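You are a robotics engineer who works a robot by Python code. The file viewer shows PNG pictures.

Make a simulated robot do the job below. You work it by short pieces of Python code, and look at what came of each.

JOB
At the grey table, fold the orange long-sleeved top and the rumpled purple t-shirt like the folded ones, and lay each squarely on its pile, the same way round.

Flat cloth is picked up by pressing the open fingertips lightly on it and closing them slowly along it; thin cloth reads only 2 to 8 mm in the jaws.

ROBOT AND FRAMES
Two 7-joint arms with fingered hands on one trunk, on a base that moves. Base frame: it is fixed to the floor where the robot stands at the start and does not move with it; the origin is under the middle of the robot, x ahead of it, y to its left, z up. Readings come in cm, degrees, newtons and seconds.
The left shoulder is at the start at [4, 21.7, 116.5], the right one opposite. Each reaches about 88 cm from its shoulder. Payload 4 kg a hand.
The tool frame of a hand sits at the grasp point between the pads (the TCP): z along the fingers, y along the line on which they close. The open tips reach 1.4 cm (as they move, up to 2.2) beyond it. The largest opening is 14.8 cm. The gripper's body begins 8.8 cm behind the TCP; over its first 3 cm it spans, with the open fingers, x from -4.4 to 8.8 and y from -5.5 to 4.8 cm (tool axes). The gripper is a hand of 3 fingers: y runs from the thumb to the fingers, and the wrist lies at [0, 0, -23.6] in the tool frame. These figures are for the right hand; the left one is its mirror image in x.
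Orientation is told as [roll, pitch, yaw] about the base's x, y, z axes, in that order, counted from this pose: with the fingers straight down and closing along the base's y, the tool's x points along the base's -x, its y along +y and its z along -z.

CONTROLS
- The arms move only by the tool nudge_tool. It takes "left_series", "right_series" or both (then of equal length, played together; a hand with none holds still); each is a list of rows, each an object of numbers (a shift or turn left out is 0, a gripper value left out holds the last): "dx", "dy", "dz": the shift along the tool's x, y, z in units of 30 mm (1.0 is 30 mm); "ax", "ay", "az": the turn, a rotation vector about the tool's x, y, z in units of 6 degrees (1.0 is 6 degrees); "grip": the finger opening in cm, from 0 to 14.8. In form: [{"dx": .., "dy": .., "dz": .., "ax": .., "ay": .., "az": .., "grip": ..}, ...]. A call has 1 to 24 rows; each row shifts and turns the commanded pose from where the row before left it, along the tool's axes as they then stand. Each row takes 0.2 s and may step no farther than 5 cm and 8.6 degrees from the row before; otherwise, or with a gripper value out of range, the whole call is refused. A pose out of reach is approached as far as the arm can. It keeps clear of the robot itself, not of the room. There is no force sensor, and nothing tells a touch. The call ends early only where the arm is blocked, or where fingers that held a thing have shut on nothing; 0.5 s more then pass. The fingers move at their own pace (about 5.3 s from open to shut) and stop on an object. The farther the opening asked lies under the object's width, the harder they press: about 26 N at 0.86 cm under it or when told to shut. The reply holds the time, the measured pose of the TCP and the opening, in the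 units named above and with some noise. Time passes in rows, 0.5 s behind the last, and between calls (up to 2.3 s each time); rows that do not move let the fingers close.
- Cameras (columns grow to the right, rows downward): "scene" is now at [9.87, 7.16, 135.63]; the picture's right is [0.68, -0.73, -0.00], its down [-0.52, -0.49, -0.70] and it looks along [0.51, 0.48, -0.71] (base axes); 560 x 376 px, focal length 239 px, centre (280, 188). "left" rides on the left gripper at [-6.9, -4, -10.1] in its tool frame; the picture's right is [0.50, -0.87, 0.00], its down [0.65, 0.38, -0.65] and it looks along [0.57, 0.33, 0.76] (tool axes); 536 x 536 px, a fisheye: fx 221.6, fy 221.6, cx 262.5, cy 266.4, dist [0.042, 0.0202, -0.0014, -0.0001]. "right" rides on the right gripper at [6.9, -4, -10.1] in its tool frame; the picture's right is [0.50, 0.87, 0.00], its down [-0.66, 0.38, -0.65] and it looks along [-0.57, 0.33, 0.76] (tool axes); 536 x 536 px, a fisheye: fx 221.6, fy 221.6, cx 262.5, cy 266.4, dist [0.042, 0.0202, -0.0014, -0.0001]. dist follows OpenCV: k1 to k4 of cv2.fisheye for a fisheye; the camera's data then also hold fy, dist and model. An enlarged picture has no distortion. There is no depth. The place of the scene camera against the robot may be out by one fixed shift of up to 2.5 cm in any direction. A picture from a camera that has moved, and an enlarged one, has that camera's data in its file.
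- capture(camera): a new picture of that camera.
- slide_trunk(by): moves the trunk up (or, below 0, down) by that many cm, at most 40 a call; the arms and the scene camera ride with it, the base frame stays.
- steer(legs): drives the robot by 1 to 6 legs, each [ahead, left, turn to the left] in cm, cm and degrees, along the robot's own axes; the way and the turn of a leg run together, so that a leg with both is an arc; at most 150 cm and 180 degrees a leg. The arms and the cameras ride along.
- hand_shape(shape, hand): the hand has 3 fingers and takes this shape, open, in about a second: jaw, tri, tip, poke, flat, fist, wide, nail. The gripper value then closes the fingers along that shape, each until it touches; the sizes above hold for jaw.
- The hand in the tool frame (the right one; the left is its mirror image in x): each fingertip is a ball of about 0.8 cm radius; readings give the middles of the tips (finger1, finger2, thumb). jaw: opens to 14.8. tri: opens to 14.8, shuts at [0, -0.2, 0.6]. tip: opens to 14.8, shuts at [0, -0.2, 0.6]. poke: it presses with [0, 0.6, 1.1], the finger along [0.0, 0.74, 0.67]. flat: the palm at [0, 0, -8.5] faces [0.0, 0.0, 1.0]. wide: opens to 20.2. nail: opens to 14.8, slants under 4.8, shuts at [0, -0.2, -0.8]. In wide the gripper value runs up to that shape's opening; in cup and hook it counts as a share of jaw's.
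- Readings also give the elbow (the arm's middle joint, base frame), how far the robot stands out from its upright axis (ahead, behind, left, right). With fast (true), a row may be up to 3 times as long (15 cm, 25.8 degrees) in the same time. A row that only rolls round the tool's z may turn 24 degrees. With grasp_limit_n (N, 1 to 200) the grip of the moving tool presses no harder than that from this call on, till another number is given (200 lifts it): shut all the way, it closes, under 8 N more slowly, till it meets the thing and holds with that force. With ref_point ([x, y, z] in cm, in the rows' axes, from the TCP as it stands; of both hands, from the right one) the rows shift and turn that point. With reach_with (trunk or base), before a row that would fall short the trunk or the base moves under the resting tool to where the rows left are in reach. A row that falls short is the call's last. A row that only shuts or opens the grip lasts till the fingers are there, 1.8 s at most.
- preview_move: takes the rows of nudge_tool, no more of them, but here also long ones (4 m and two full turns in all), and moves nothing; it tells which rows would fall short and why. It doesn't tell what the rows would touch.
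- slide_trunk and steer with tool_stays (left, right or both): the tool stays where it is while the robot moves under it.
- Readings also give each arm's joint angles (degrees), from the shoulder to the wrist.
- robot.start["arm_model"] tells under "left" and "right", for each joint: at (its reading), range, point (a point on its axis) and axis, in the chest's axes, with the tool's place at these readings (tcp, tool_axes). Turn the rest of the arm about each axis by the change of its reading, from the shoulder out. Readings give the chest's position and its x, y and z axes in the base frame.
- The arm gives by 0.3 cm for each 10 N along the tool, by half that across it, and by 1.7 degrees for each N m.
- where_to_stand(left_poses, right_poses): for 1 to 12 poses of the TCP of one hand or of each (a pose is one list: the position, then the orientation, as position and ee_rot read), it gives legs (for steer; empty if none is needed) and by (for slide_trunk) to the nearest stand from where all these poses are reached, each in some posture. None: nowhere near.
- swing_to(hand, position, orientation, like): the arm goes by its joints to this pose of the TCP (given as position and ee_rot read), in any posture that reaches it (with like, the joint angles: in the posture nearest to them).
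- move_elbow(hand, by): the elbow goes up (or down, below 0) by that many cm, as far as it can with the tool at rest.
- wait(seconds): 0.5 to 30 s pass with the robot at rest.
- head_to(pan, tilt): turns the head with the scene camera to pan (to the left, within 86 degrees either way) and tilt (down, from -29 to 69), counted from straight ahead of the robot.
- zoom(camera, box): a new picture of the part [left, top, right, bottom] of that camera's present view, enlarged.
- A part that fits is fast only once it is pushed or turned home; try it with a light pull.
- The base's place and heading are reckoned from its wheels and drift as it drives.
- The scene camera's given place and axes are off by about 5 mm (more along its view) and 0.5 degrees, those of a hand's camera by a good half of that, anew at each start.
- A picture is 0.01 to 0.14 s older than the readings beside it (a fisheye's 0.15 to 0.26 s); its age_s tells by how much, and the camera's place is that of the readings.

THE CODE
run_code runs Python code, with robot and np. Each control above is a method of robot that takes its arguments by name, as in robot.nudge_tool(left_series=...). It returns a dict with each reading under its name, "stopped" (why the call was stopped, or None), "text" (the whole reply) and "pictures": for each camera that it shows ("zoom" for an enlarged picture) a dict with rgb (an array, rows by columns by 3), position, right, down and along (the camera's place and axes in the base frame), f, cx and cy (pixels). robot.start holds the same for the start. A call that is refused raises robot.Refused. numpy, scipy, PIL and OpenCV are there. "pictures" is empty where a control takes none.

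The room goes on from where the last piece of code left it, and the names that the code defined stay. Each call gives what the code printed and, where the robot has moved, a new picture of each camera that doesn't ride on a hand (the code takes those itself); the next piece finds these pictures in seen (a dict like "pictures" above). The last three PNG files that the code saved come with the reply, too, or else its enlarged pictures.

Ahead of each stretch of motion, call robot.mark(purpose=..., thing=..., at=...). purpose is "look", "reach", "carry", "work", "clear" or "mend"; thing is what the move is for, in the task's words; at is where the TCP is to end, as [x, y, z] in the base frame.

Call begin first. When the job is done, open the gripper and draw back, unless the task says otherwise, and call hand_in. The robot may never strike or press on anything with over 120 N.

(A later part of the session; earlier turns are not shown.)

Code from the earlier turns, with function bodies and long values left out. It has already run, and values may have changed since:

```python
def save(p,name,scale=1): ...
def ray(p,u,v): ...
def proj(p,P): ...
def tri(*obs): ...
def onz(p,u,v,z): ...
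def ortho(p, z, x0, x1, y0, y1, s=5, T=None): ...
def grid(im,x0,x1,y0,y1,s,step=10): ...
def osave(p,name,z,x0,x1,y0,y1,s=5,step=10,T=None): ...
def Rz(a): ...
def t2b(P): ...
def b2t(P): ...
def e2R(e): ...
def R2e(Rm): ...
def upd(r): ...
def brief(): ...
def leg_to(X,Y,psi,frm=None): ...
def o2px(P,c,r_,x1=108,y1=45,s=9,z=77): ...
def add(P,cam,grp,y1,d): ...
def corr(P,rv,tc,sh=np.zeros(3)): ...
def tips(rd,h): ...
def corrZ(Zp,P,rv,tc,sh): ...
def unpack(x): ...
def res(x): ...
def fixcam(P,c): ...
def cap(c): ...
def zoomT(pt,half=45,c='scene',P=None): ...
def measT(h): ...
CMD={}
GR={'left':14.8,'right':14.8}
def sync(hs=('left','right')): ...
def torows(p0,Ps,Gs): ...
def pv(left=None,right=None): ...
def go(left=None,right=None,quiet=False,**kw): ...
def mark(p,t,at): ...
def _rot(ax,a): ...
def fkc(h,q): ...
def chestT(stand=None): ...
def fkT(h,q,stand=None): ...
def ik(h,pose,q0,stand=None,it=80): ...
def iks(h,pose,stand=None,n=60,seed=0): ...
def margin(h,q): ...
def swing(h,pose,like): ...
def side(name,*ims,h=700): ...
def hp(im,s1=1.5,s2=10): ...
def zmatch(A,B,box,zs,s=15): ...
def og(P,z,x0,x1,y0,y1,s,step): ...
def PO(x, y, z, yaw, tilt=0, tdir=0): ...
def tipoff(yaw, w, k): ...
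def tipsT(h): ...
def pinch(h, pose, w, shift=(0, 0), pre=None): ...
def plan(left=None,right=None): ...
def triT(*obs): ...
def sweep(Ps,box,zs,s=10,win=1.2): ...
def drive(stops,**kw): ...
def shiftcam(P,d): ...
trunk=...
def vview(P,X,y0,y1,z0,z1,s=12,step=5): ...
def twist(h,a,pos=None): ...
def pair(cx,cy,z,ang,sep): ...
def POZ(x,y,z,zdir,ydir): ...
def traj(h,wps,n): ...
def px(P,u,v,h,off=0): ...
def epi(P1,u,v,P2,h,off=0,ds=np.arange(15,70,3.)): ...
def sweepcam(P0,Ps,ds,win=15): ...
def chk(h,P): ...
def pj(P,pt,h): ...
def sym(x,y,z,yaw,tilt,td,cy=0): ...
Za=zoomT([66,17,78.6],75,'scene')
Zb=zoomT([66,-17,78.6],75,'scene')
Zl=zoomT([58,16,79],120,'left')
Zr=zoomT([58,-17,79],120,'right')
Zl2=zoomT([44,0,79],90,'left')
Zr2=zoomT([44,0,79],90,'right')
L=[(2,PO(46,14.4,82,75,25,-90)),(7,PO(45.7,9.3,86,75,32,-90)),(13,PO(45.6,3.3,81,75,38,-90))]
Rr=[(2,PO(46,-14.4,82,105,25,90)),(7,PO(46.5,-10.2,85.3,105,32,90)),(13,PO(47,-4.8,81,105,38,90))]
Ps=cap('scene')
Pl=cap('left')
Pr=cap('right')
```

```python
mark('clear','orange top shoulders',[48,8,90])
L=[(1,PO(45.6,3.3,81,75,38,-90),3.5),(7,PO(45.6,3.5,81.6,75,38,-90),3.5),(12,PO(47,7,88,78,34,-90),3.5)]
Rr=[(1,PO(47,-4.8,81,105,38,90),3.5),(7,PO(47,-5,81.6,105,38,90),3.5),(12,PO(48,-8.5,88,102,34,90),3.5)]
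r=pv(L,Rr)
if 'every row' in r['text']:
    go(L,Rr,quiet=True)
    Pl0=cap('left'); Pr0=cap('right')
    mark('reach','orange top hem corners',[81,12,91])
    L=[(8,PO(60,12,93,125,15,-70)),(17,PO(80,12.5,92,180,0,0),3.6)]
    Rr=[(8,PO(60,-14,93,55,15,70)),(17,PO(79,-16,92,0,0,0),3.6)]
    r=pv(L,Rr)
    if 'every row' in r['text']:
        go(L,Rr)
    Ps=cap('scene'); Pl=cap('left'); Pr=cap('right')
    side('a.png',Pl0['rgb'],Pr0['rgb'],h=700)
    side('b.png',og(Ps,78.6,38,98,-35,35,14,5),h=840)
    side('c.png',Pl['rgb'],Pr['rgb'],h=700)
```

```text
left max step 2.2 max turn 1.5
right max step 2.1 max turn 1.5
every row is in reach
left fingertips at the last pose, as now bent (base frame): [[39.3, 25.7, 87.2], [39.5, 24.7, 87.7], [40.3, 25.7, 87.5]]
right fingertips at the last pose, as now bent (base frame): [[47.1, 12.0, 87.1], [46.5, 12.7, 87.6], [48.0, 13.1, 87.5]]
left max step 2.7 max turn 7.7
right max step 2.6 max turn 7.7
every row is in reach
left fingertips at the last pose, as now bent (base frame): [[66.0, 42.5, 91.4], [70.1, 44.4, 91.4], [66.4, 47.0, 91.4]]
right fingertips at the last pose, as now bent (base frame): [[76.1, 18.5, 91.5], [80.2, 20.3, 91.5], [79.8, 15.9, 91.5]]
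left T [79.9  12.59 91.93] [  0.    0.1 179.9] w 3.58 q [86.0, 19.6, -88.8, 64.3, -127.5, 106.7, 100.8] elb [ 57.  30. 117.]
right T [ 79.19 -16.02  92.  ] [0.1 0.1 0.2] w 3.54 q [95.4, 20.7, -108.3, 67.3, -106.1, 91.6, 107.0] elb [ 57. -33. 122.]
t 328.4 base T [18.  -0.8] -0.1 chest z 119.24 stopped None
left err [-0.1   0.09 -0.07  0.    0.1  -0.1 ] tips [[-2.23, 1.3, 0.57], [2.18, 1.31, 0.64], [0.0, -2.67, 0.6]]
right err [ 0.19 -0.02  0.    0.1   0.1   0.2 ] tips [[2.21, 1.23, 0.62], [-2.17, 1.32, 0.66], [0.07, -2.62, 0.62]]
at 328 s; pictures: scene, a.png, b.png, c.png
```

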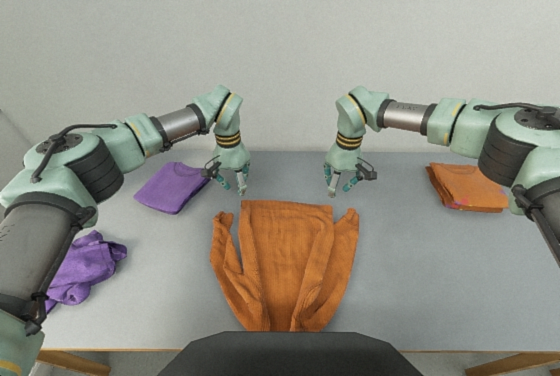

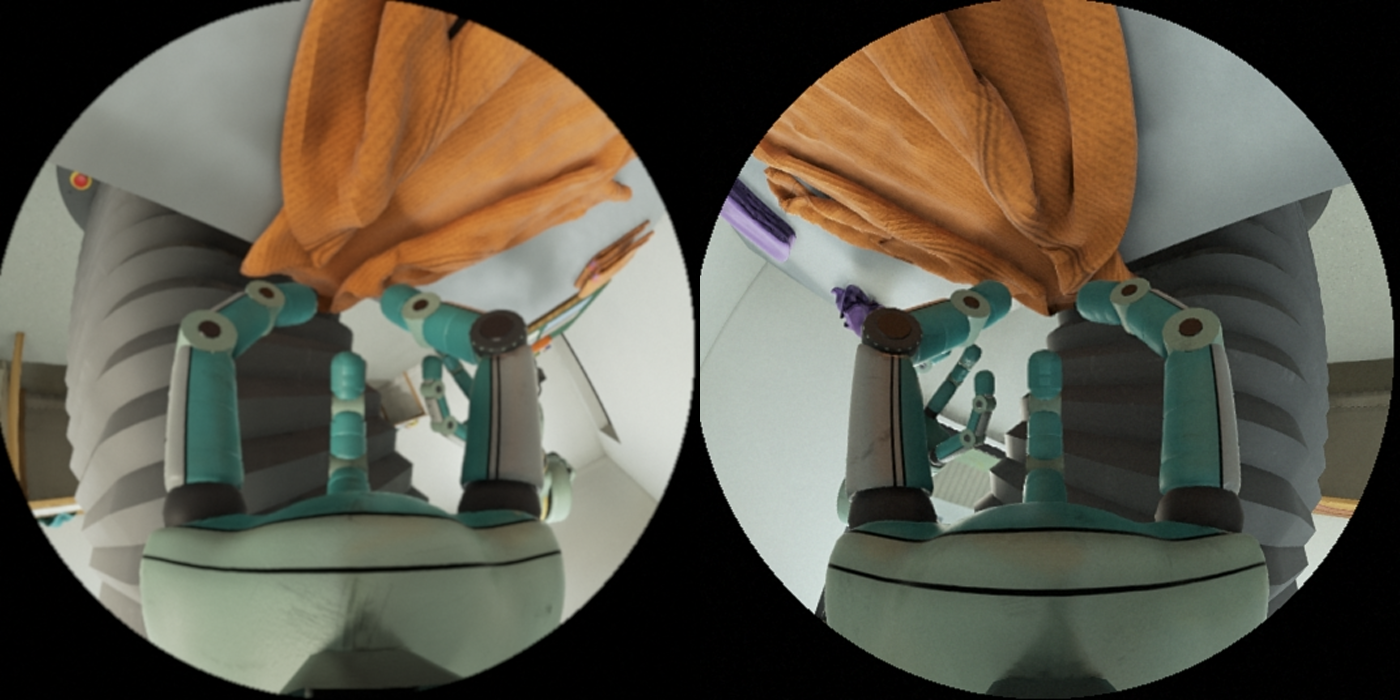

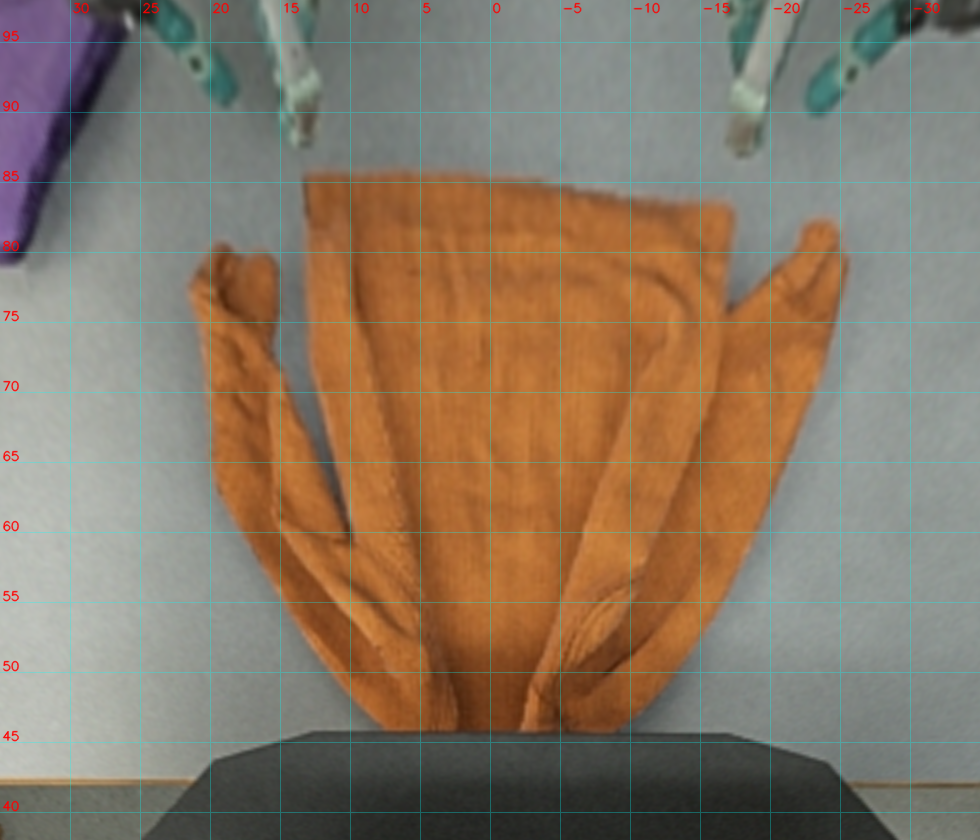

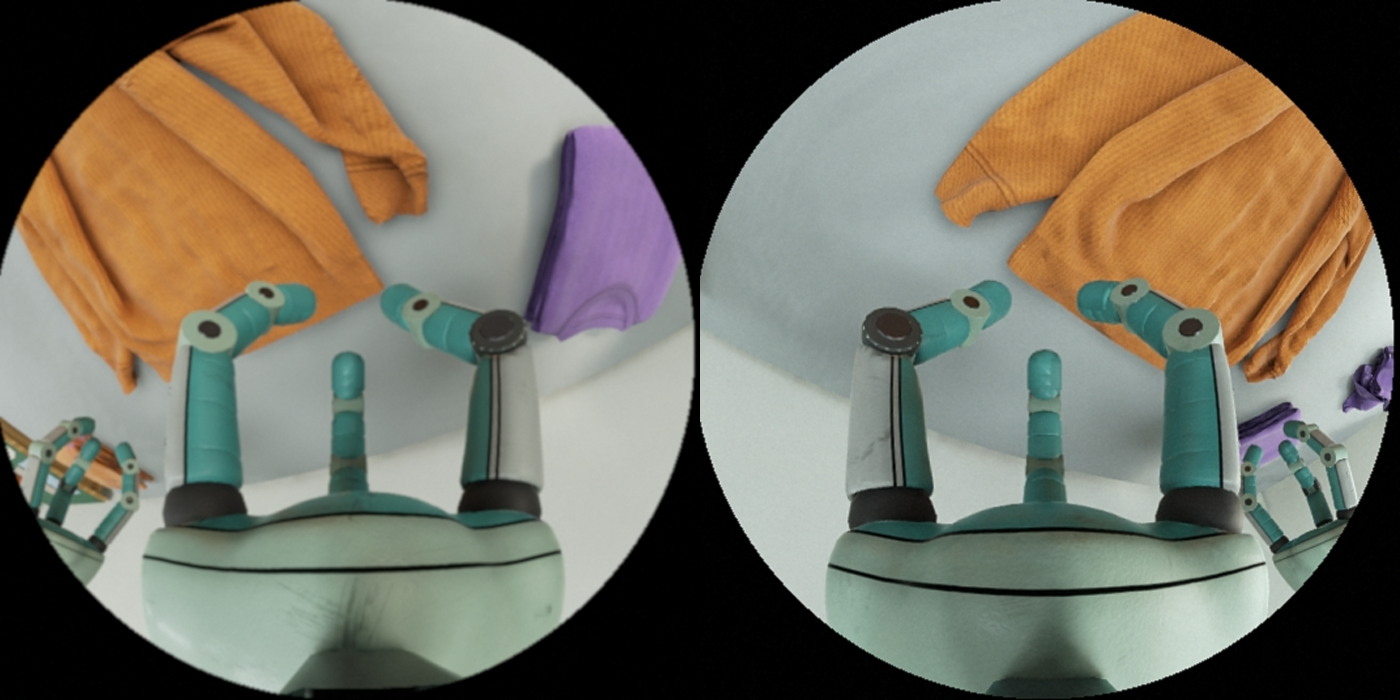

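```python
Zl=zoomT([80,13,78.6],90,'left'); Zr=zoomT([79,-17,78.6],90,'right')
side('a.png',og(Zl,78.6,70,90,2,24,36,2),og(Zr,78.6,70,90,-28,-6,36,2),h=720)
side('b.png',og(Pl0,78.8,38,60,-14,18,26,2),og(Pr0,78.8,38,60,-18,14,26,2),h=572)
```

```text
at 328 s; pictures: a.png, b.png
```

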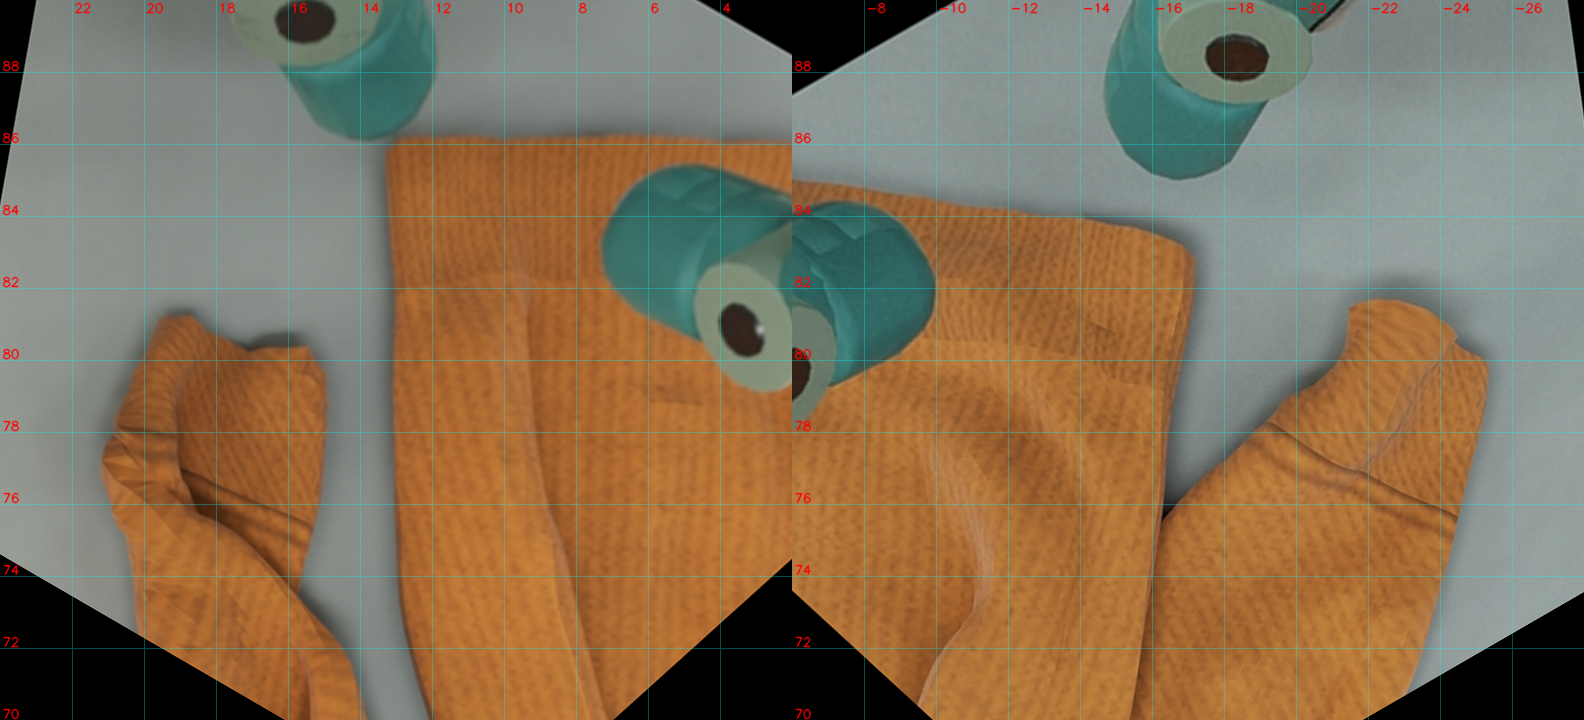

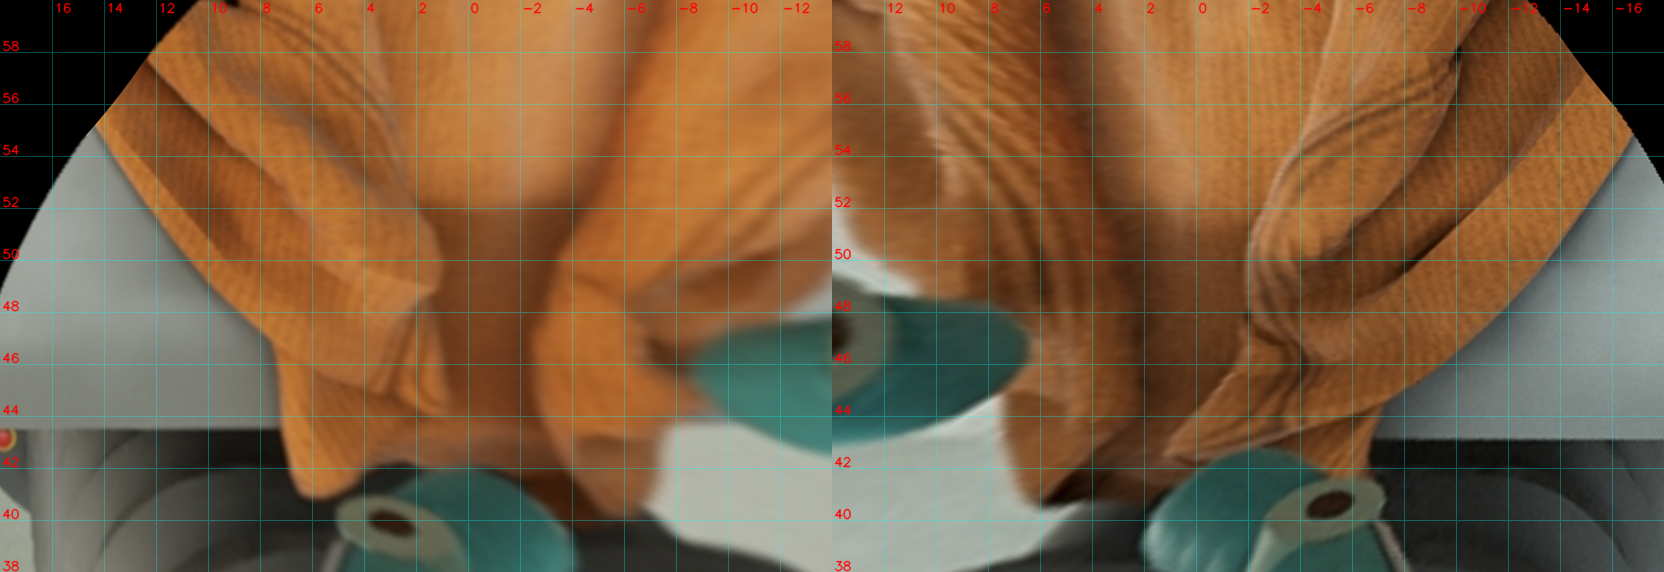

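```python
mark('reach','orange top hem corners',[82.7,11.9,79.5])
trunk(-6); sync()
print(CMD)
L=[(4,PO(82.7,11.9,81,180),3.6),(6,PO(82.7,11.9,79.45,180),3.6)]
Rr=[(4,PO(80.3,-15.5,81,-8),3.6),(6,PO(80.3,-15.5,79.45,-8),3.6)]
r=pv(L,Rr)
if 'every row' in r['text']:
    go(L,Rr)
    Zl=zoomT([82.7,11.9,78.6],60,'left'); Zr=zoomT([80.3,-15.5,78.6],60,'right')
    side('a.png',Zl['rgb'],Zr['rgb'],h=600)
    go(pinch('left',PO(82.7,11.9,79.45,180),3.6,(0,-0.8)),pinch('right',PO(80.3,-15.5,79.45,-8),3.6,(0.1,0.8)))
    GR['left']=GR['right']=0
    Zl=zoomT([82.7,11.1,78.6],60,'left'); Zr=zoomT([80.3,-14.7,78.6],60,'right')
    side('b.png',Zl['rgb'],Zr['rgb'],h=600)
```

```text
left T [79.87 12.61 86.1 ] [  0.    0.1 179.9] w 3.58 q [86.5, 19.7, -89.4, 64.3, -126.7, 106.3, 101.0] elb [ 57.  30. 111.]
right T [ 79.18 -16.04  86.12] [0.1 0.1 0.2] w 3.54 q [96.0, 20.5, -109.4, 67.2, -104.9, 90.9, 107.1] elb [ 57. -33. 116.]
t 329.9 base T [18.  -0.8] -0.1 chest z 113.26 stopped None
{'left': array([ 79.87220634,  12.61321346,  86.1       ,   0.        ,   0.1       , 179.9       ]), 'right': array([ 79.17795676, -16.03866462,  86.12      ,   0.1       ,   0.1       ,   0.2       ])}
left max step 2.0 max turn 0.0
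right max step 1.8 max turn 2.8
every row is in reach
left fingertips at the last pose, as now bent (base frame): [[68.8, 43.0, 78.7], [72.9, 44.9, 78.7], [69.2, 47.5, 78.7]]
right fingertips at the last pose, as now bent (base frame): [[77.0, 19.8, 78.8], [81.3, 21.0, 78.8], [80.2, 16.7, 78.8]]
left T [82.79 11.89 79.73] [  0.2   0.3 179.9] w 3.62 q [80.6, 12.0, -89.3, 46.4, -126.2, 98.8, 94.4] elb [ 58.  25. 108.]
right T [ 80.34 -15.5   79.61] [ 0.  -0.2 -8.2] w 3.59 q [88.4, 16.9, -108.9, 59.0, -106.4, 85.9, 114.3] elb [ 58. -31. 111.]
t 331.6 base T [18.  -0.8] -0.1 chest z 113.28 stopped None
left err [ 0.09 -0.01  0.28  0.2   0.3  -0.1 ] tips [[-2.18, 1.37, 0.5], [2.2, 1.21, 0.61], [0.0, -2.67, 0.6]]
right err [ 0.04 -0.    0.16  0.   -0.2  -0.2 ] tips [[2.13, 1.26, 0.54], [-2.21, 1.32, 0.51], [0.07, -2.62, 0.62]]
left T [82.84 11.24 79.73] [  0.1   0.3 180. ] w 0.0 q [80.6, 10.8, -89.4, 45.1, -126.2, 98.9, 94.4] elb [ 58.  24. 107.]
right T [ 80.48 -14.81  79.69] [-0.1 -0.2 -8.3] w 0.0 q [88.3, 15.8, -108.9, 57.8, -106.3, 86.2, 114.2] elb [ 58. -30. 111.]
t 335.4 base T [18.  -0.8] -0.1 chest z 113.28 stopped None
left err [0.14 0.14 0.28 0.1  0.3  0.  ] tips [[-0.87, 0.65, 0.62], [0.87, 0.68, 0.64], [0.02, -0.48, 0.62]]
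right err [ 0.08 -0.11  0.24 -0.1  -0.2  -0.3 ] tips [[0.79, 0.59, 0.67], [-0.79, 0.62, 0.61], [-0.04, -0.62, 0.7]]
at 335 s; pictures: scene, a.png, b.png
```

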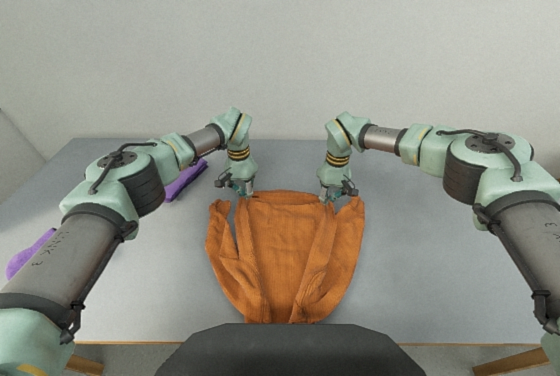

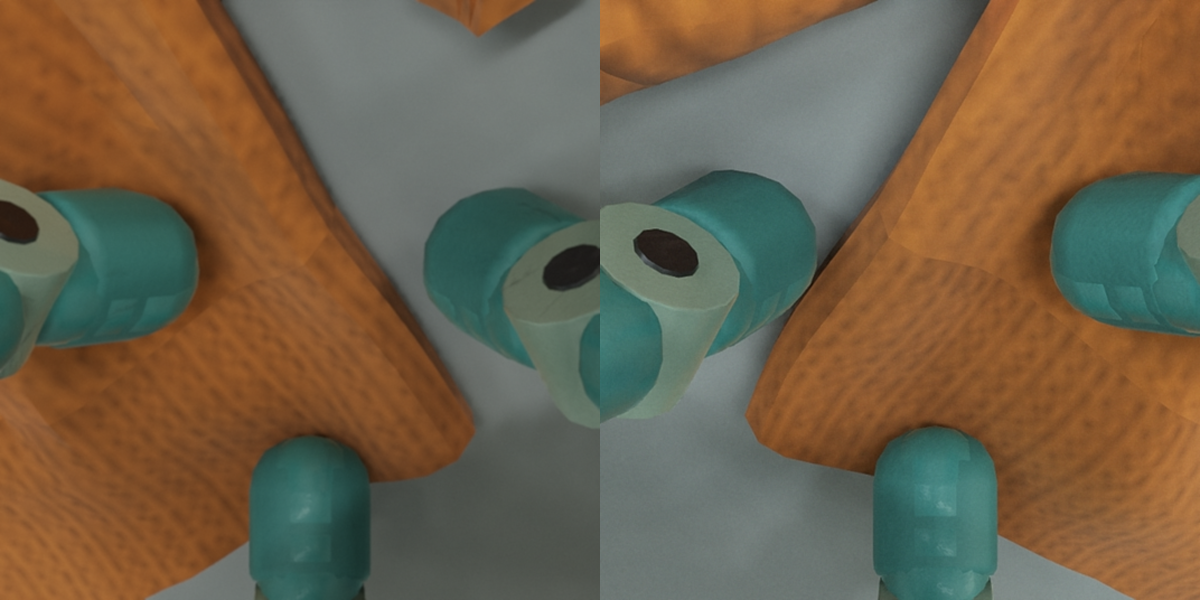

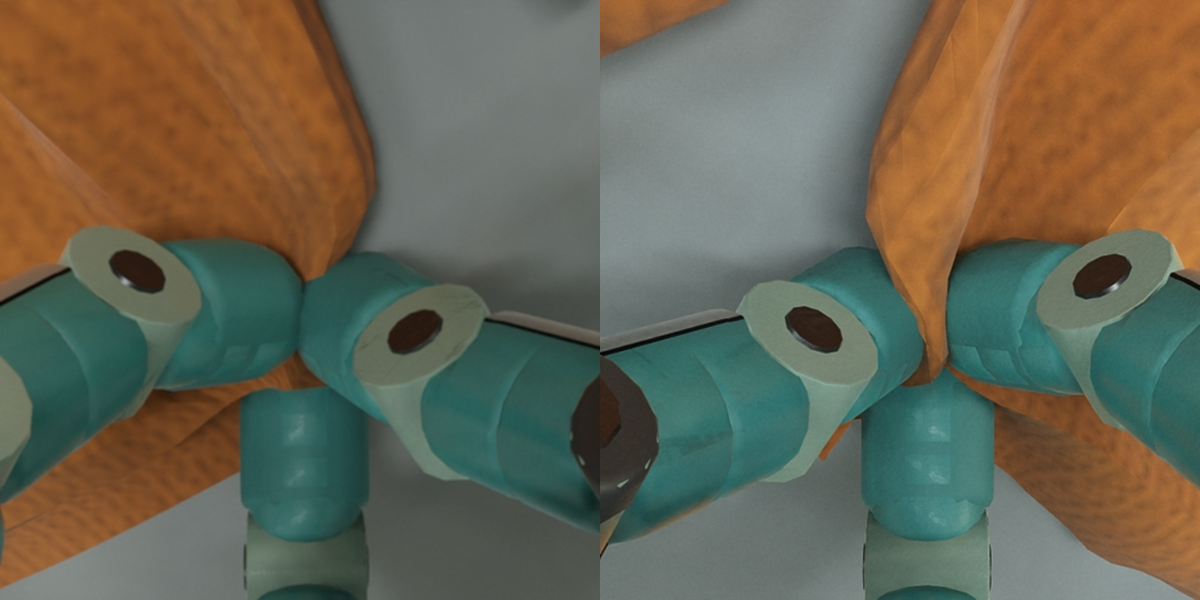

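```python
mark('work','orange top, fold the hem corners in',[82.4,5,80.6])
L=[(4,PO(82.5,8.3,83,180,7,-90)),(8,PO(82.4,4.9,80.7,180,14,-90))]
Rr=[(4,PO(80.7,-12,83,-6,7,90)),(8,PO(81,-8.9,80.7,-4,14,90))]
r=pv(L,Rr)
if 'every row' in r['text']:
    go(L,Rr)
    Ps=cap('scene')
    Zl=zoomT([81,7,78.6],100,'left'); Zr=zoomT([80,-11,78.6],100,'right')
    side('a.png',Zl['rgb'],Zr['rgb'],h=700)
    Z=zoomT([68,-2,78.6],110,'scene')
    side('b.png',og(Z,78.8,44,92,-30,26,18,5),h=864)
```

```text
left max step 1.5 max turn 2.3
right max step 1.5 max turn 2.4
every row is in reach
left fingertips at the last pose, as now bent (base frame): [[72.4, 37.7, 80.2], [74.1, 38.3, 80.2], [72.8, 39.0, 79.9]]
right fingertips at the last pose, as now bent (base frame): [[76.4, 25.9, 80.1], [77.9, 26.4, 80.2], [77.6, 25.1, 79.8]]
left T [82.47  4.95 80.61] [  13.9   -0.2 -180. ] w 0.0 q [77.9, 10.7, -81.0, 46.8, -120.1, 94.1, 95.9] elb [ 58.  24. 106.]
right T [81.03 -8.89 80.58] [13.7  0.9 -4.3] w 0.0 q [85.1, 15.7, -100.4, 56.1, -99.7, 81.2, 108.4] elb [ 58. -30. 110.]
t 338.3 base T [18.  -0.8] -0.1 chest z 113.27 stopped None
left err [   0.07    0.05   -0.09   -0.1    -0.2  -360.  ] tips [[-0.87, 0.65, 0.62], [0.87, 0.68, 0.64], [0.02, -0.48, 0.62]]
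right err [ 0.03  0.01 -0.12 -0.27 -0.07 -0.42] tips [[0.79, 0.59, 0.67], [-0.79, 0.62, 0.61], [-0.04, -0.62, 0.7]]
at 338 s; pictures: scene, a.png, b.png
```

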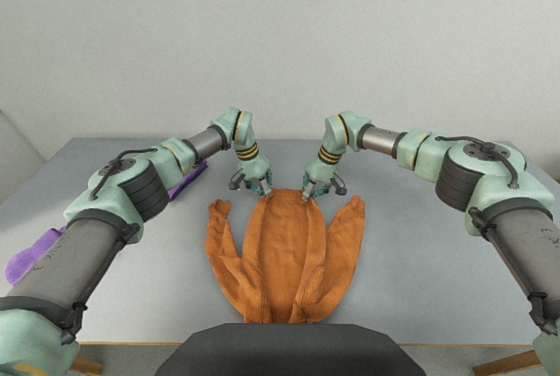

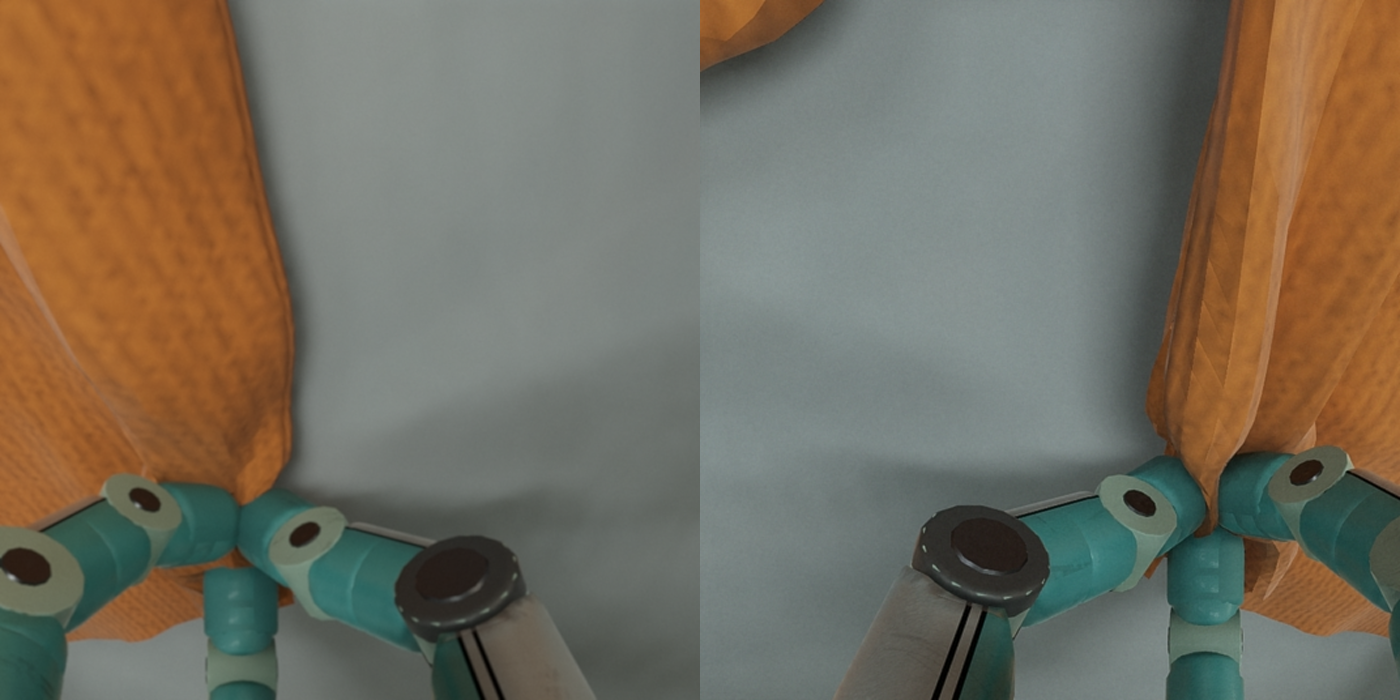

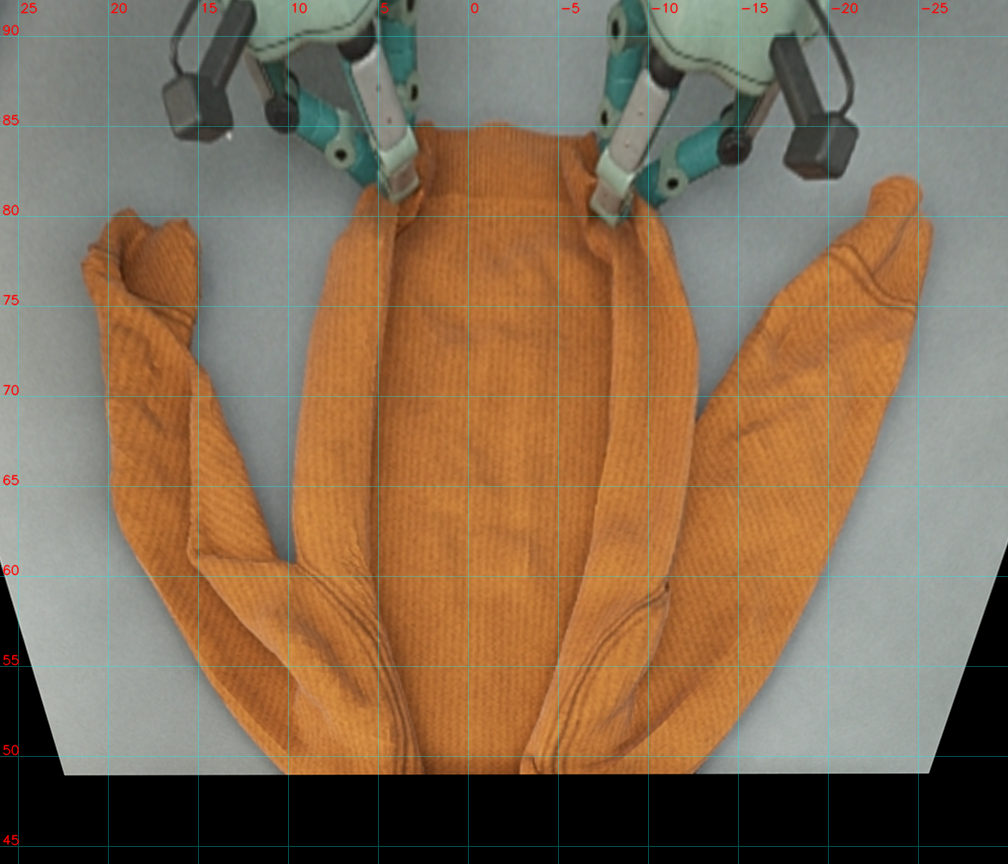

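```python
mark('clear','orange top hem corners',[82,5,85])
L=[(1,PO(82.4,4.9,80.7,180,14,-90),3.0),(6,PO(82.4,4.9,81.2,180,14,-90),3.0),(9,PO(82,5.2,85,180,12,-90),3.6)]
Rr=[(1,PO(81,-8.9,80.7,-4,14,90),3.0),(6,PO(81,-8.9,81.2,-4,14,90),3.0),(9,PO(80.7,-9.2,85,-4,12,90),3.6)]
go(L,Rr,quiet=True)
mark('reach','orange top cuffs',[77.3,17.8,86])
L=[(7,PO(77.3,17.8,86,180),5.0)]
Rr=[(7,PO(77.8,-22,86,-25),5.0)]
go(L,Rr)
Zl=zoomT([77,17,78.6],90,'left'); Zr=zoomT([77,-22,78.6],90,'right')
side('a.png',og(Zl,78.8,68,88,8,28,36,2),og(Zr,78.8,68,88,-32,-12,36,2),h=720)
Z=zoomT([66,-2,78.6],120,'scene')
side('b.png',og(Z,78.8,44,92,-30,26,18,5),h=864)
```

```text
left T [77.27 17.89 85.85] [   0.1   -0.  -179.8] w 5.02 q [86.4, 29.4, -90.2, 75.4, -125.9, 105.3, 103.1] elb [ 55.  36. 111.]
right T [ 77.68 -22.04  85.98] [ -0.1  -0.2 -25.4] w 5.02 q [96.0, 29.4, -108.5, 74.3, -108.0, 91.2, 131.3] elb [ 55. -38. 116.]
t 343.3 base T [18.  -0.8] -0.1 chest z 113.27 stopped None
left err [  -0.03    0.09   -0.15    0.1    -0.   -359.8 ] tips [[-2.99, 1.75, 0.59], [2.82, 1.58, 0.55], [0.0, -3.29, 0.63]]
right err [-0.12 -0.04 -0.02 -0.1  -0.2  -0.4 ] tips [[2.79, 1.58, 0.68], [-2.9, 1.71, 0.52], [0.04, -3.29, 0.63]]
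at 343 s; pictures: scene, a.png, b.png
```

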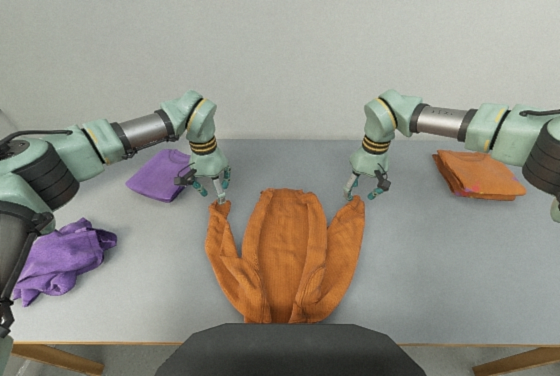

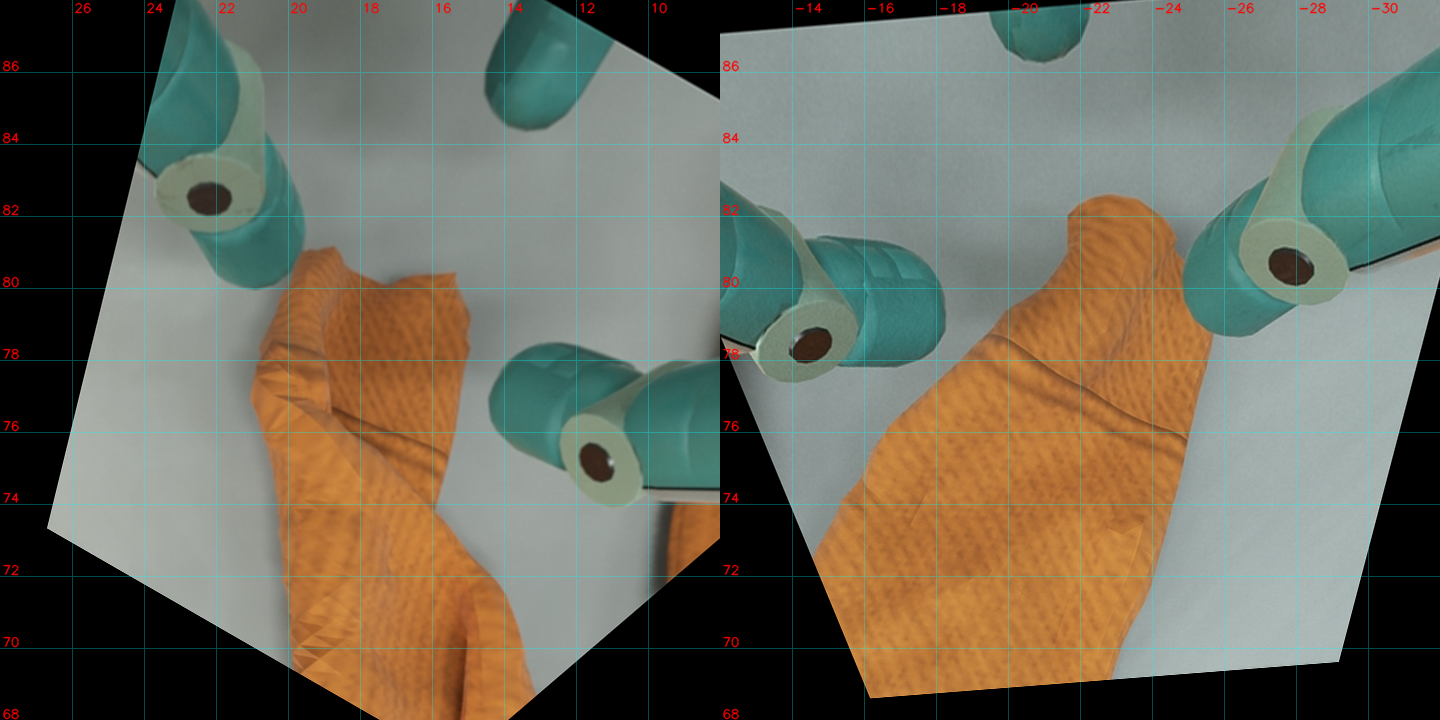

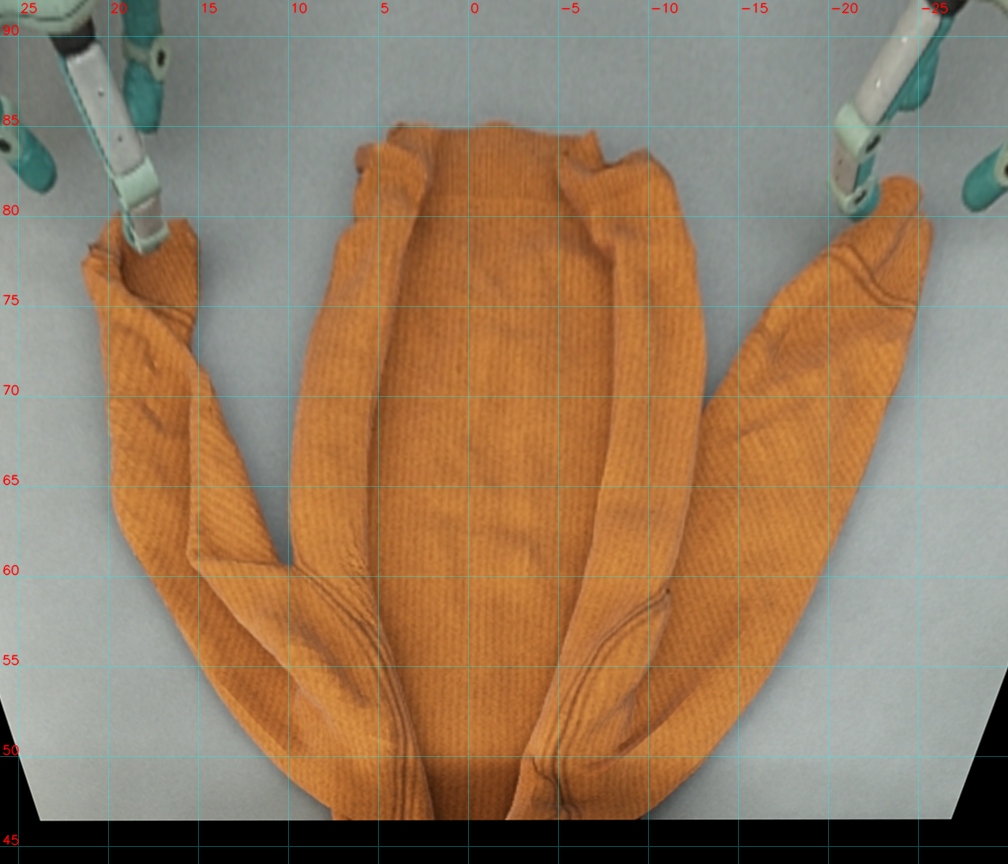

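```python
L=[(3,PO(77.1,17.9,81,180),5.0),(5,PO(77.1,17.9,79.5,180),5.0)]
Rr=[(3,PO(77.8,-22,81,-25),5.0),(5,PO(77.8,-22,79.5,-25),5.0)]
go(L,Rr,quiet=True)
go(pinch('left',PO(77.1,17.9,79.5,180),5,(-0.5,-0.3)),pinch('right',PO(77.8,-22,79.5,-25),5,(-0.5,0.4)))
GR['left']=GR['right']=0
Zl=zoomT([76.6,17.6,78.6],70,'left'); Zr=zoomT([77.3,-21.6,78.6],70,'right')
side('b.png',Zl['rgb'],Zr['rgb'],h=600)
```

```text
left T [76.71 17.63 79.7 ] [   0.2    0.4 -179.9] w 0.04 q [79.7, 29.0, -89.9, 74.9, -128.1, 99.0, 106.2] elb [ 55.  36. 107.]
right T [ 77.27 -21.7   79.6 ] [ -0.1  -0.3 -25.4] w 0.05 q [89.1, 28.5, -108.2, 72.8, -110.3, 85.2, 134.4] elb [ 55. -38. 112.]
t 349.5 base T [18.  -0.8] -0.1 chest z 113.27 stopped None
left err [   0.11    0.03    0.2     0.2     0.4  -359.9 ] tips [[-1.03, 0.67, 0.5], [0.74, 0.65, 0.72], [0.02, -0.81, 0.73]]
right err [-0.03 -0.1   0.1  -0.1  -0.3  -0.4 ] tips [[0.88, 0.61, 0.58], [-0.85, 0.66, 0.75], [-0.04, -0.81, 0.59]]
at 350 s; pictures: scene, b.png
```

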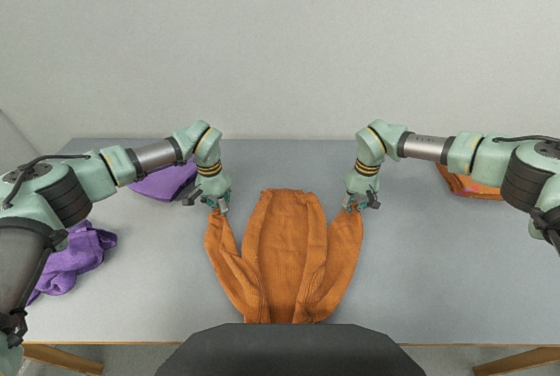

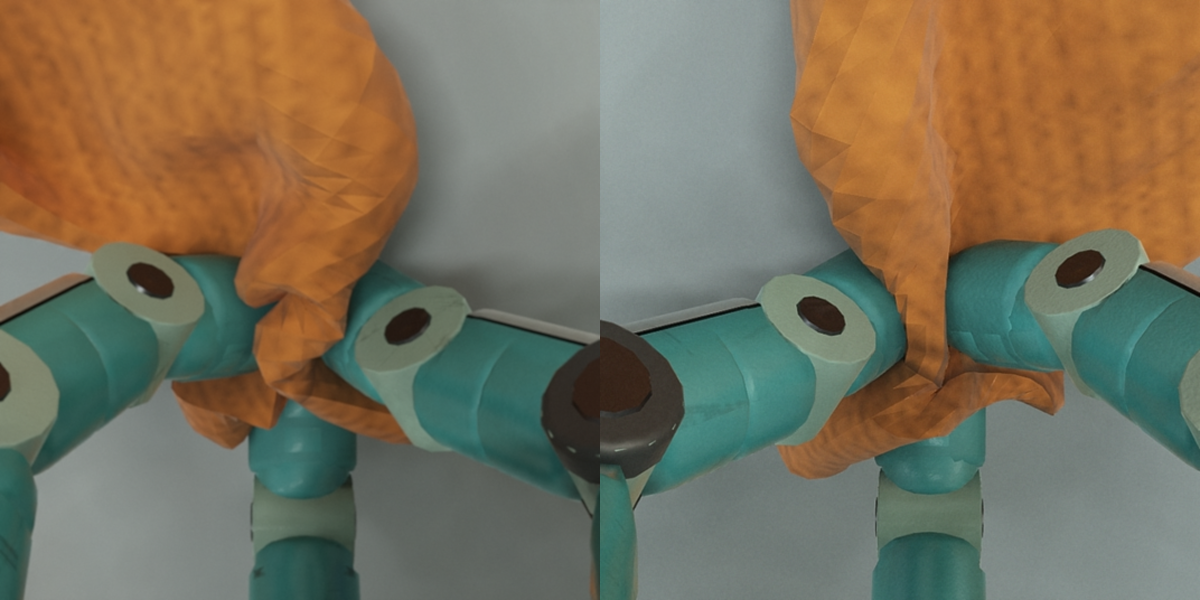

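```python
mark('work','orange top, fold the sleeves in',[63,4,102])
L=[(5,PO(73,17,89,170,8,-90)),(10,PO(66,12,98,155,20,-90)),(15,PO(63,4.5,102,145,32,-90))]
Rr=[(5,PO(73,-20,89,-10,8,90)),(10,PO(65,-14,99,15,20,90)),(15,PO(62,-5.5,103,35,32,90))]
r=pv(L,Rr)
if 'every row' in r['text']:
    go(L,Rr)
    Ps=cap('scene'); Pl=cap('left'); Pr=cap('right')
    Z=zoomT([62,-1,86],110,'scene')
    side('a.png',Pl['rgb'],Pr['rgb'],h=700)
    side('b.png',Z['rgb'],h=800)
```

```text
left max step 2.8 max turn 4.2
right max step 3.2 max turn 6.1
every row is in reach
left fingertips at the last pose, as now bent (base frame): [[54.5, 29.5, 101.5], [56.2, 29.4, 101.8], [55.8, 30.6, 101.0]]
right fingertips at the last pose, as now bent (base frame): [[57.5, 20.6, 102.3], [58.3, 22.0, 102.8], [59.1, 20.8, 102.0]]
left T [ 63.03   4.61 101.96] [ 27.4  17.8 149.7] w 0.06 q [85.4, 38.6, -66.2, 112.2, -105.6, 95.2, 101.1] elb [ 52.  41. 112.]
right T [ 61.84  -5.41 102.81] [ 26.8 -17.6  30.5] w 0.06 q [100.2, 39.5, -84.8, 114.1, -92.5, 78.7, 107.4] elb [ 52. -44. 119.]
t 353.0 base T [18.  -0.8] -0.1 chest z 113.27 stopped None
left err [ 0.03  0.11 -0.04  0.29  0.11  0.4 ] tips [[-0.9, 0.74, 0.47], [0.74, 0.65, 0.72], [-0.01, -0.7, 0.58]]
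right err [-0.16  0.09 -0.19 -0.31  0.09 -0.2 ] tips [[0.81, 0.61, 0.59], [-0.89, 0.63, 0.74], [-0.05, -0.72, 0.54]]
at 353 s; pictures: scene, a.png, b.png
```

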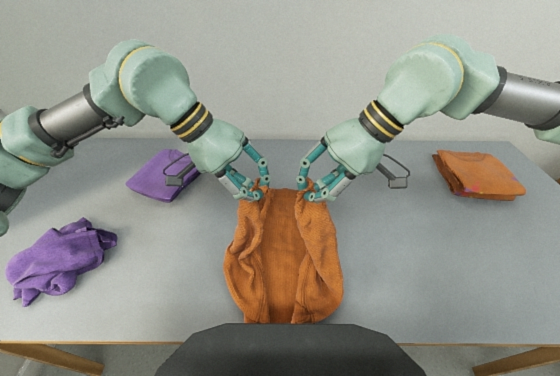

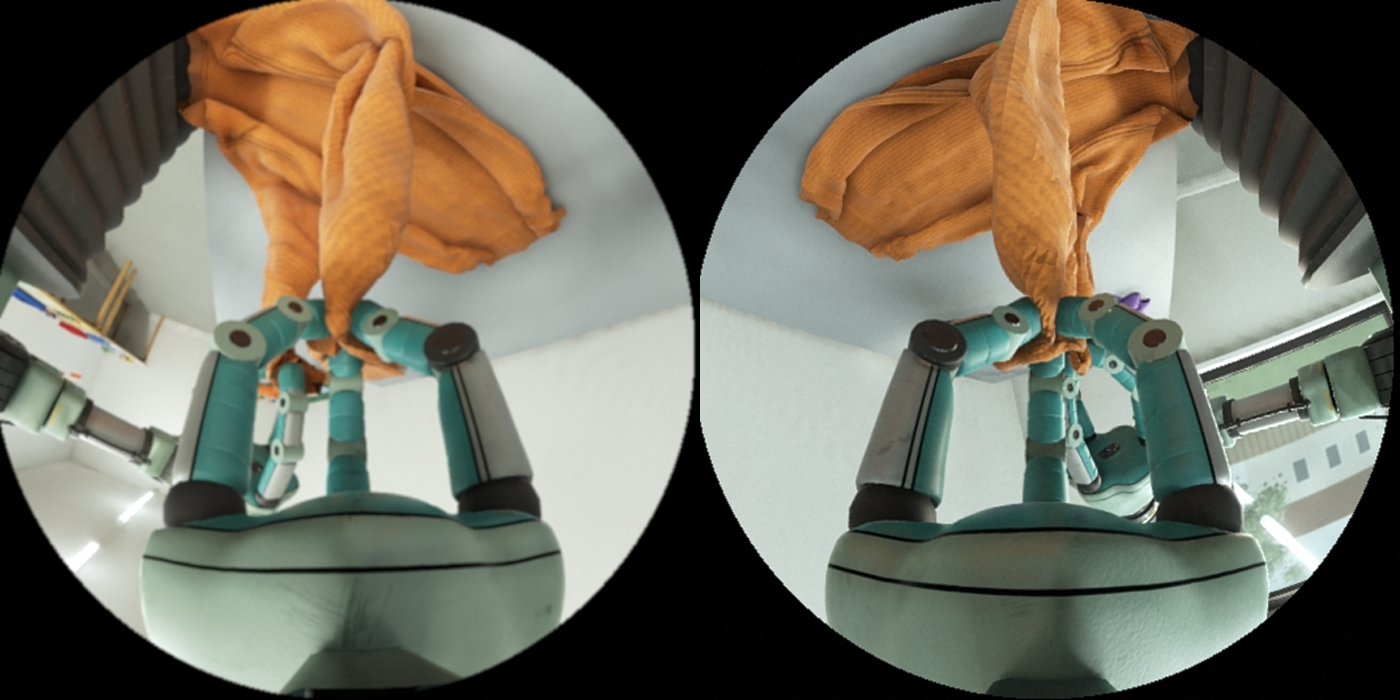

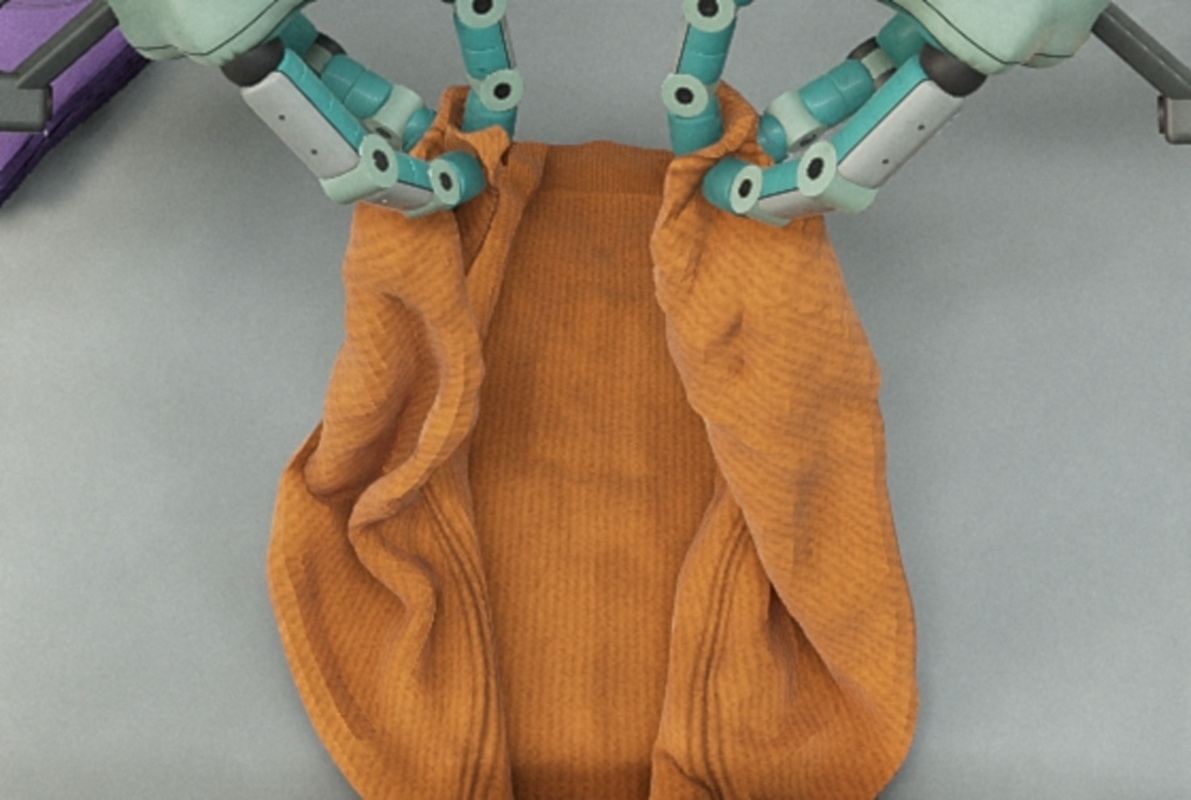

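```python
mark('work','orange top, lay the right sleeve on the back',[79,1.5,82])
L=[(6,PO(71,11,100,145,28,-90)),(11,PO(72,16,97,145,25,-90))]
Rr=[(6,PO(72,-2,101,35,34,85)),(11,PO(75,6,95,35,40,80))]
r=pv(L,Rr)
if 'every row' in r['text']:
    go(L,Rr)
    Ps=cap('scene'); Pl=cap('left'); Pr=cap('right')
    Z=zoomT([62,-1,84],110,'scene')
    side('a.png',Pl['rgb'],Pr['rgb'],h=700)
    side('b.png',og(Z,79,44,92,-26,26,18,5),h=864)
```

```text
left max step 2.4 max turn 0.9
right max step 2.8 max turn 1.8
every row is in reach
left fingertips at the last pose, as now bent (base frame): [[57.9, 43.8, 96.5], [59.6, 43.6, 96.6], [59.1, 44.9, 96.1]]
right fingertips at the last pose, as now bent (base frame): [[64.7, 36.6, 94.3], [65.7, 37.9, 95.0], [66.3, 36.7, 94.1]]
left T [72.01 16.12 96.92] [ 21.2  14.1 147.9] w 0.06 q [87.2, 43.7, -75.7, 90.5, -106.1, 100.8, 71.3] elb [ 50.  44. 113.]
right T [74.99  6.02 94.86] [ 30.2 -27.1  27.4] w 0.07 q [88.1, 20.6, -87.0, 85.8, -97.9, 63.0, 99.7] elb [ 57. -33. 112.]
t 356.8 base T [18.  -0.8] -0.1 chest z 113.27 stopped None
left err [ 0.01  0.12 -0.08  0.29  0.07  0.3 ] tips [[-0.9, 0.74, 0.47], [0.74, 0.65, 0.72], [-0.01, -0.7, 0.58]]
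right err [-0.01  0.02 -0.14 -0.48 -0.07 -0.05] tips [[0.81, 0.61, 0.59], [-0.89, 0.63, 0.74], [-0.05, -0.72, 0.54]]
at 357 s; pictures: scene, a.png, b.png
```

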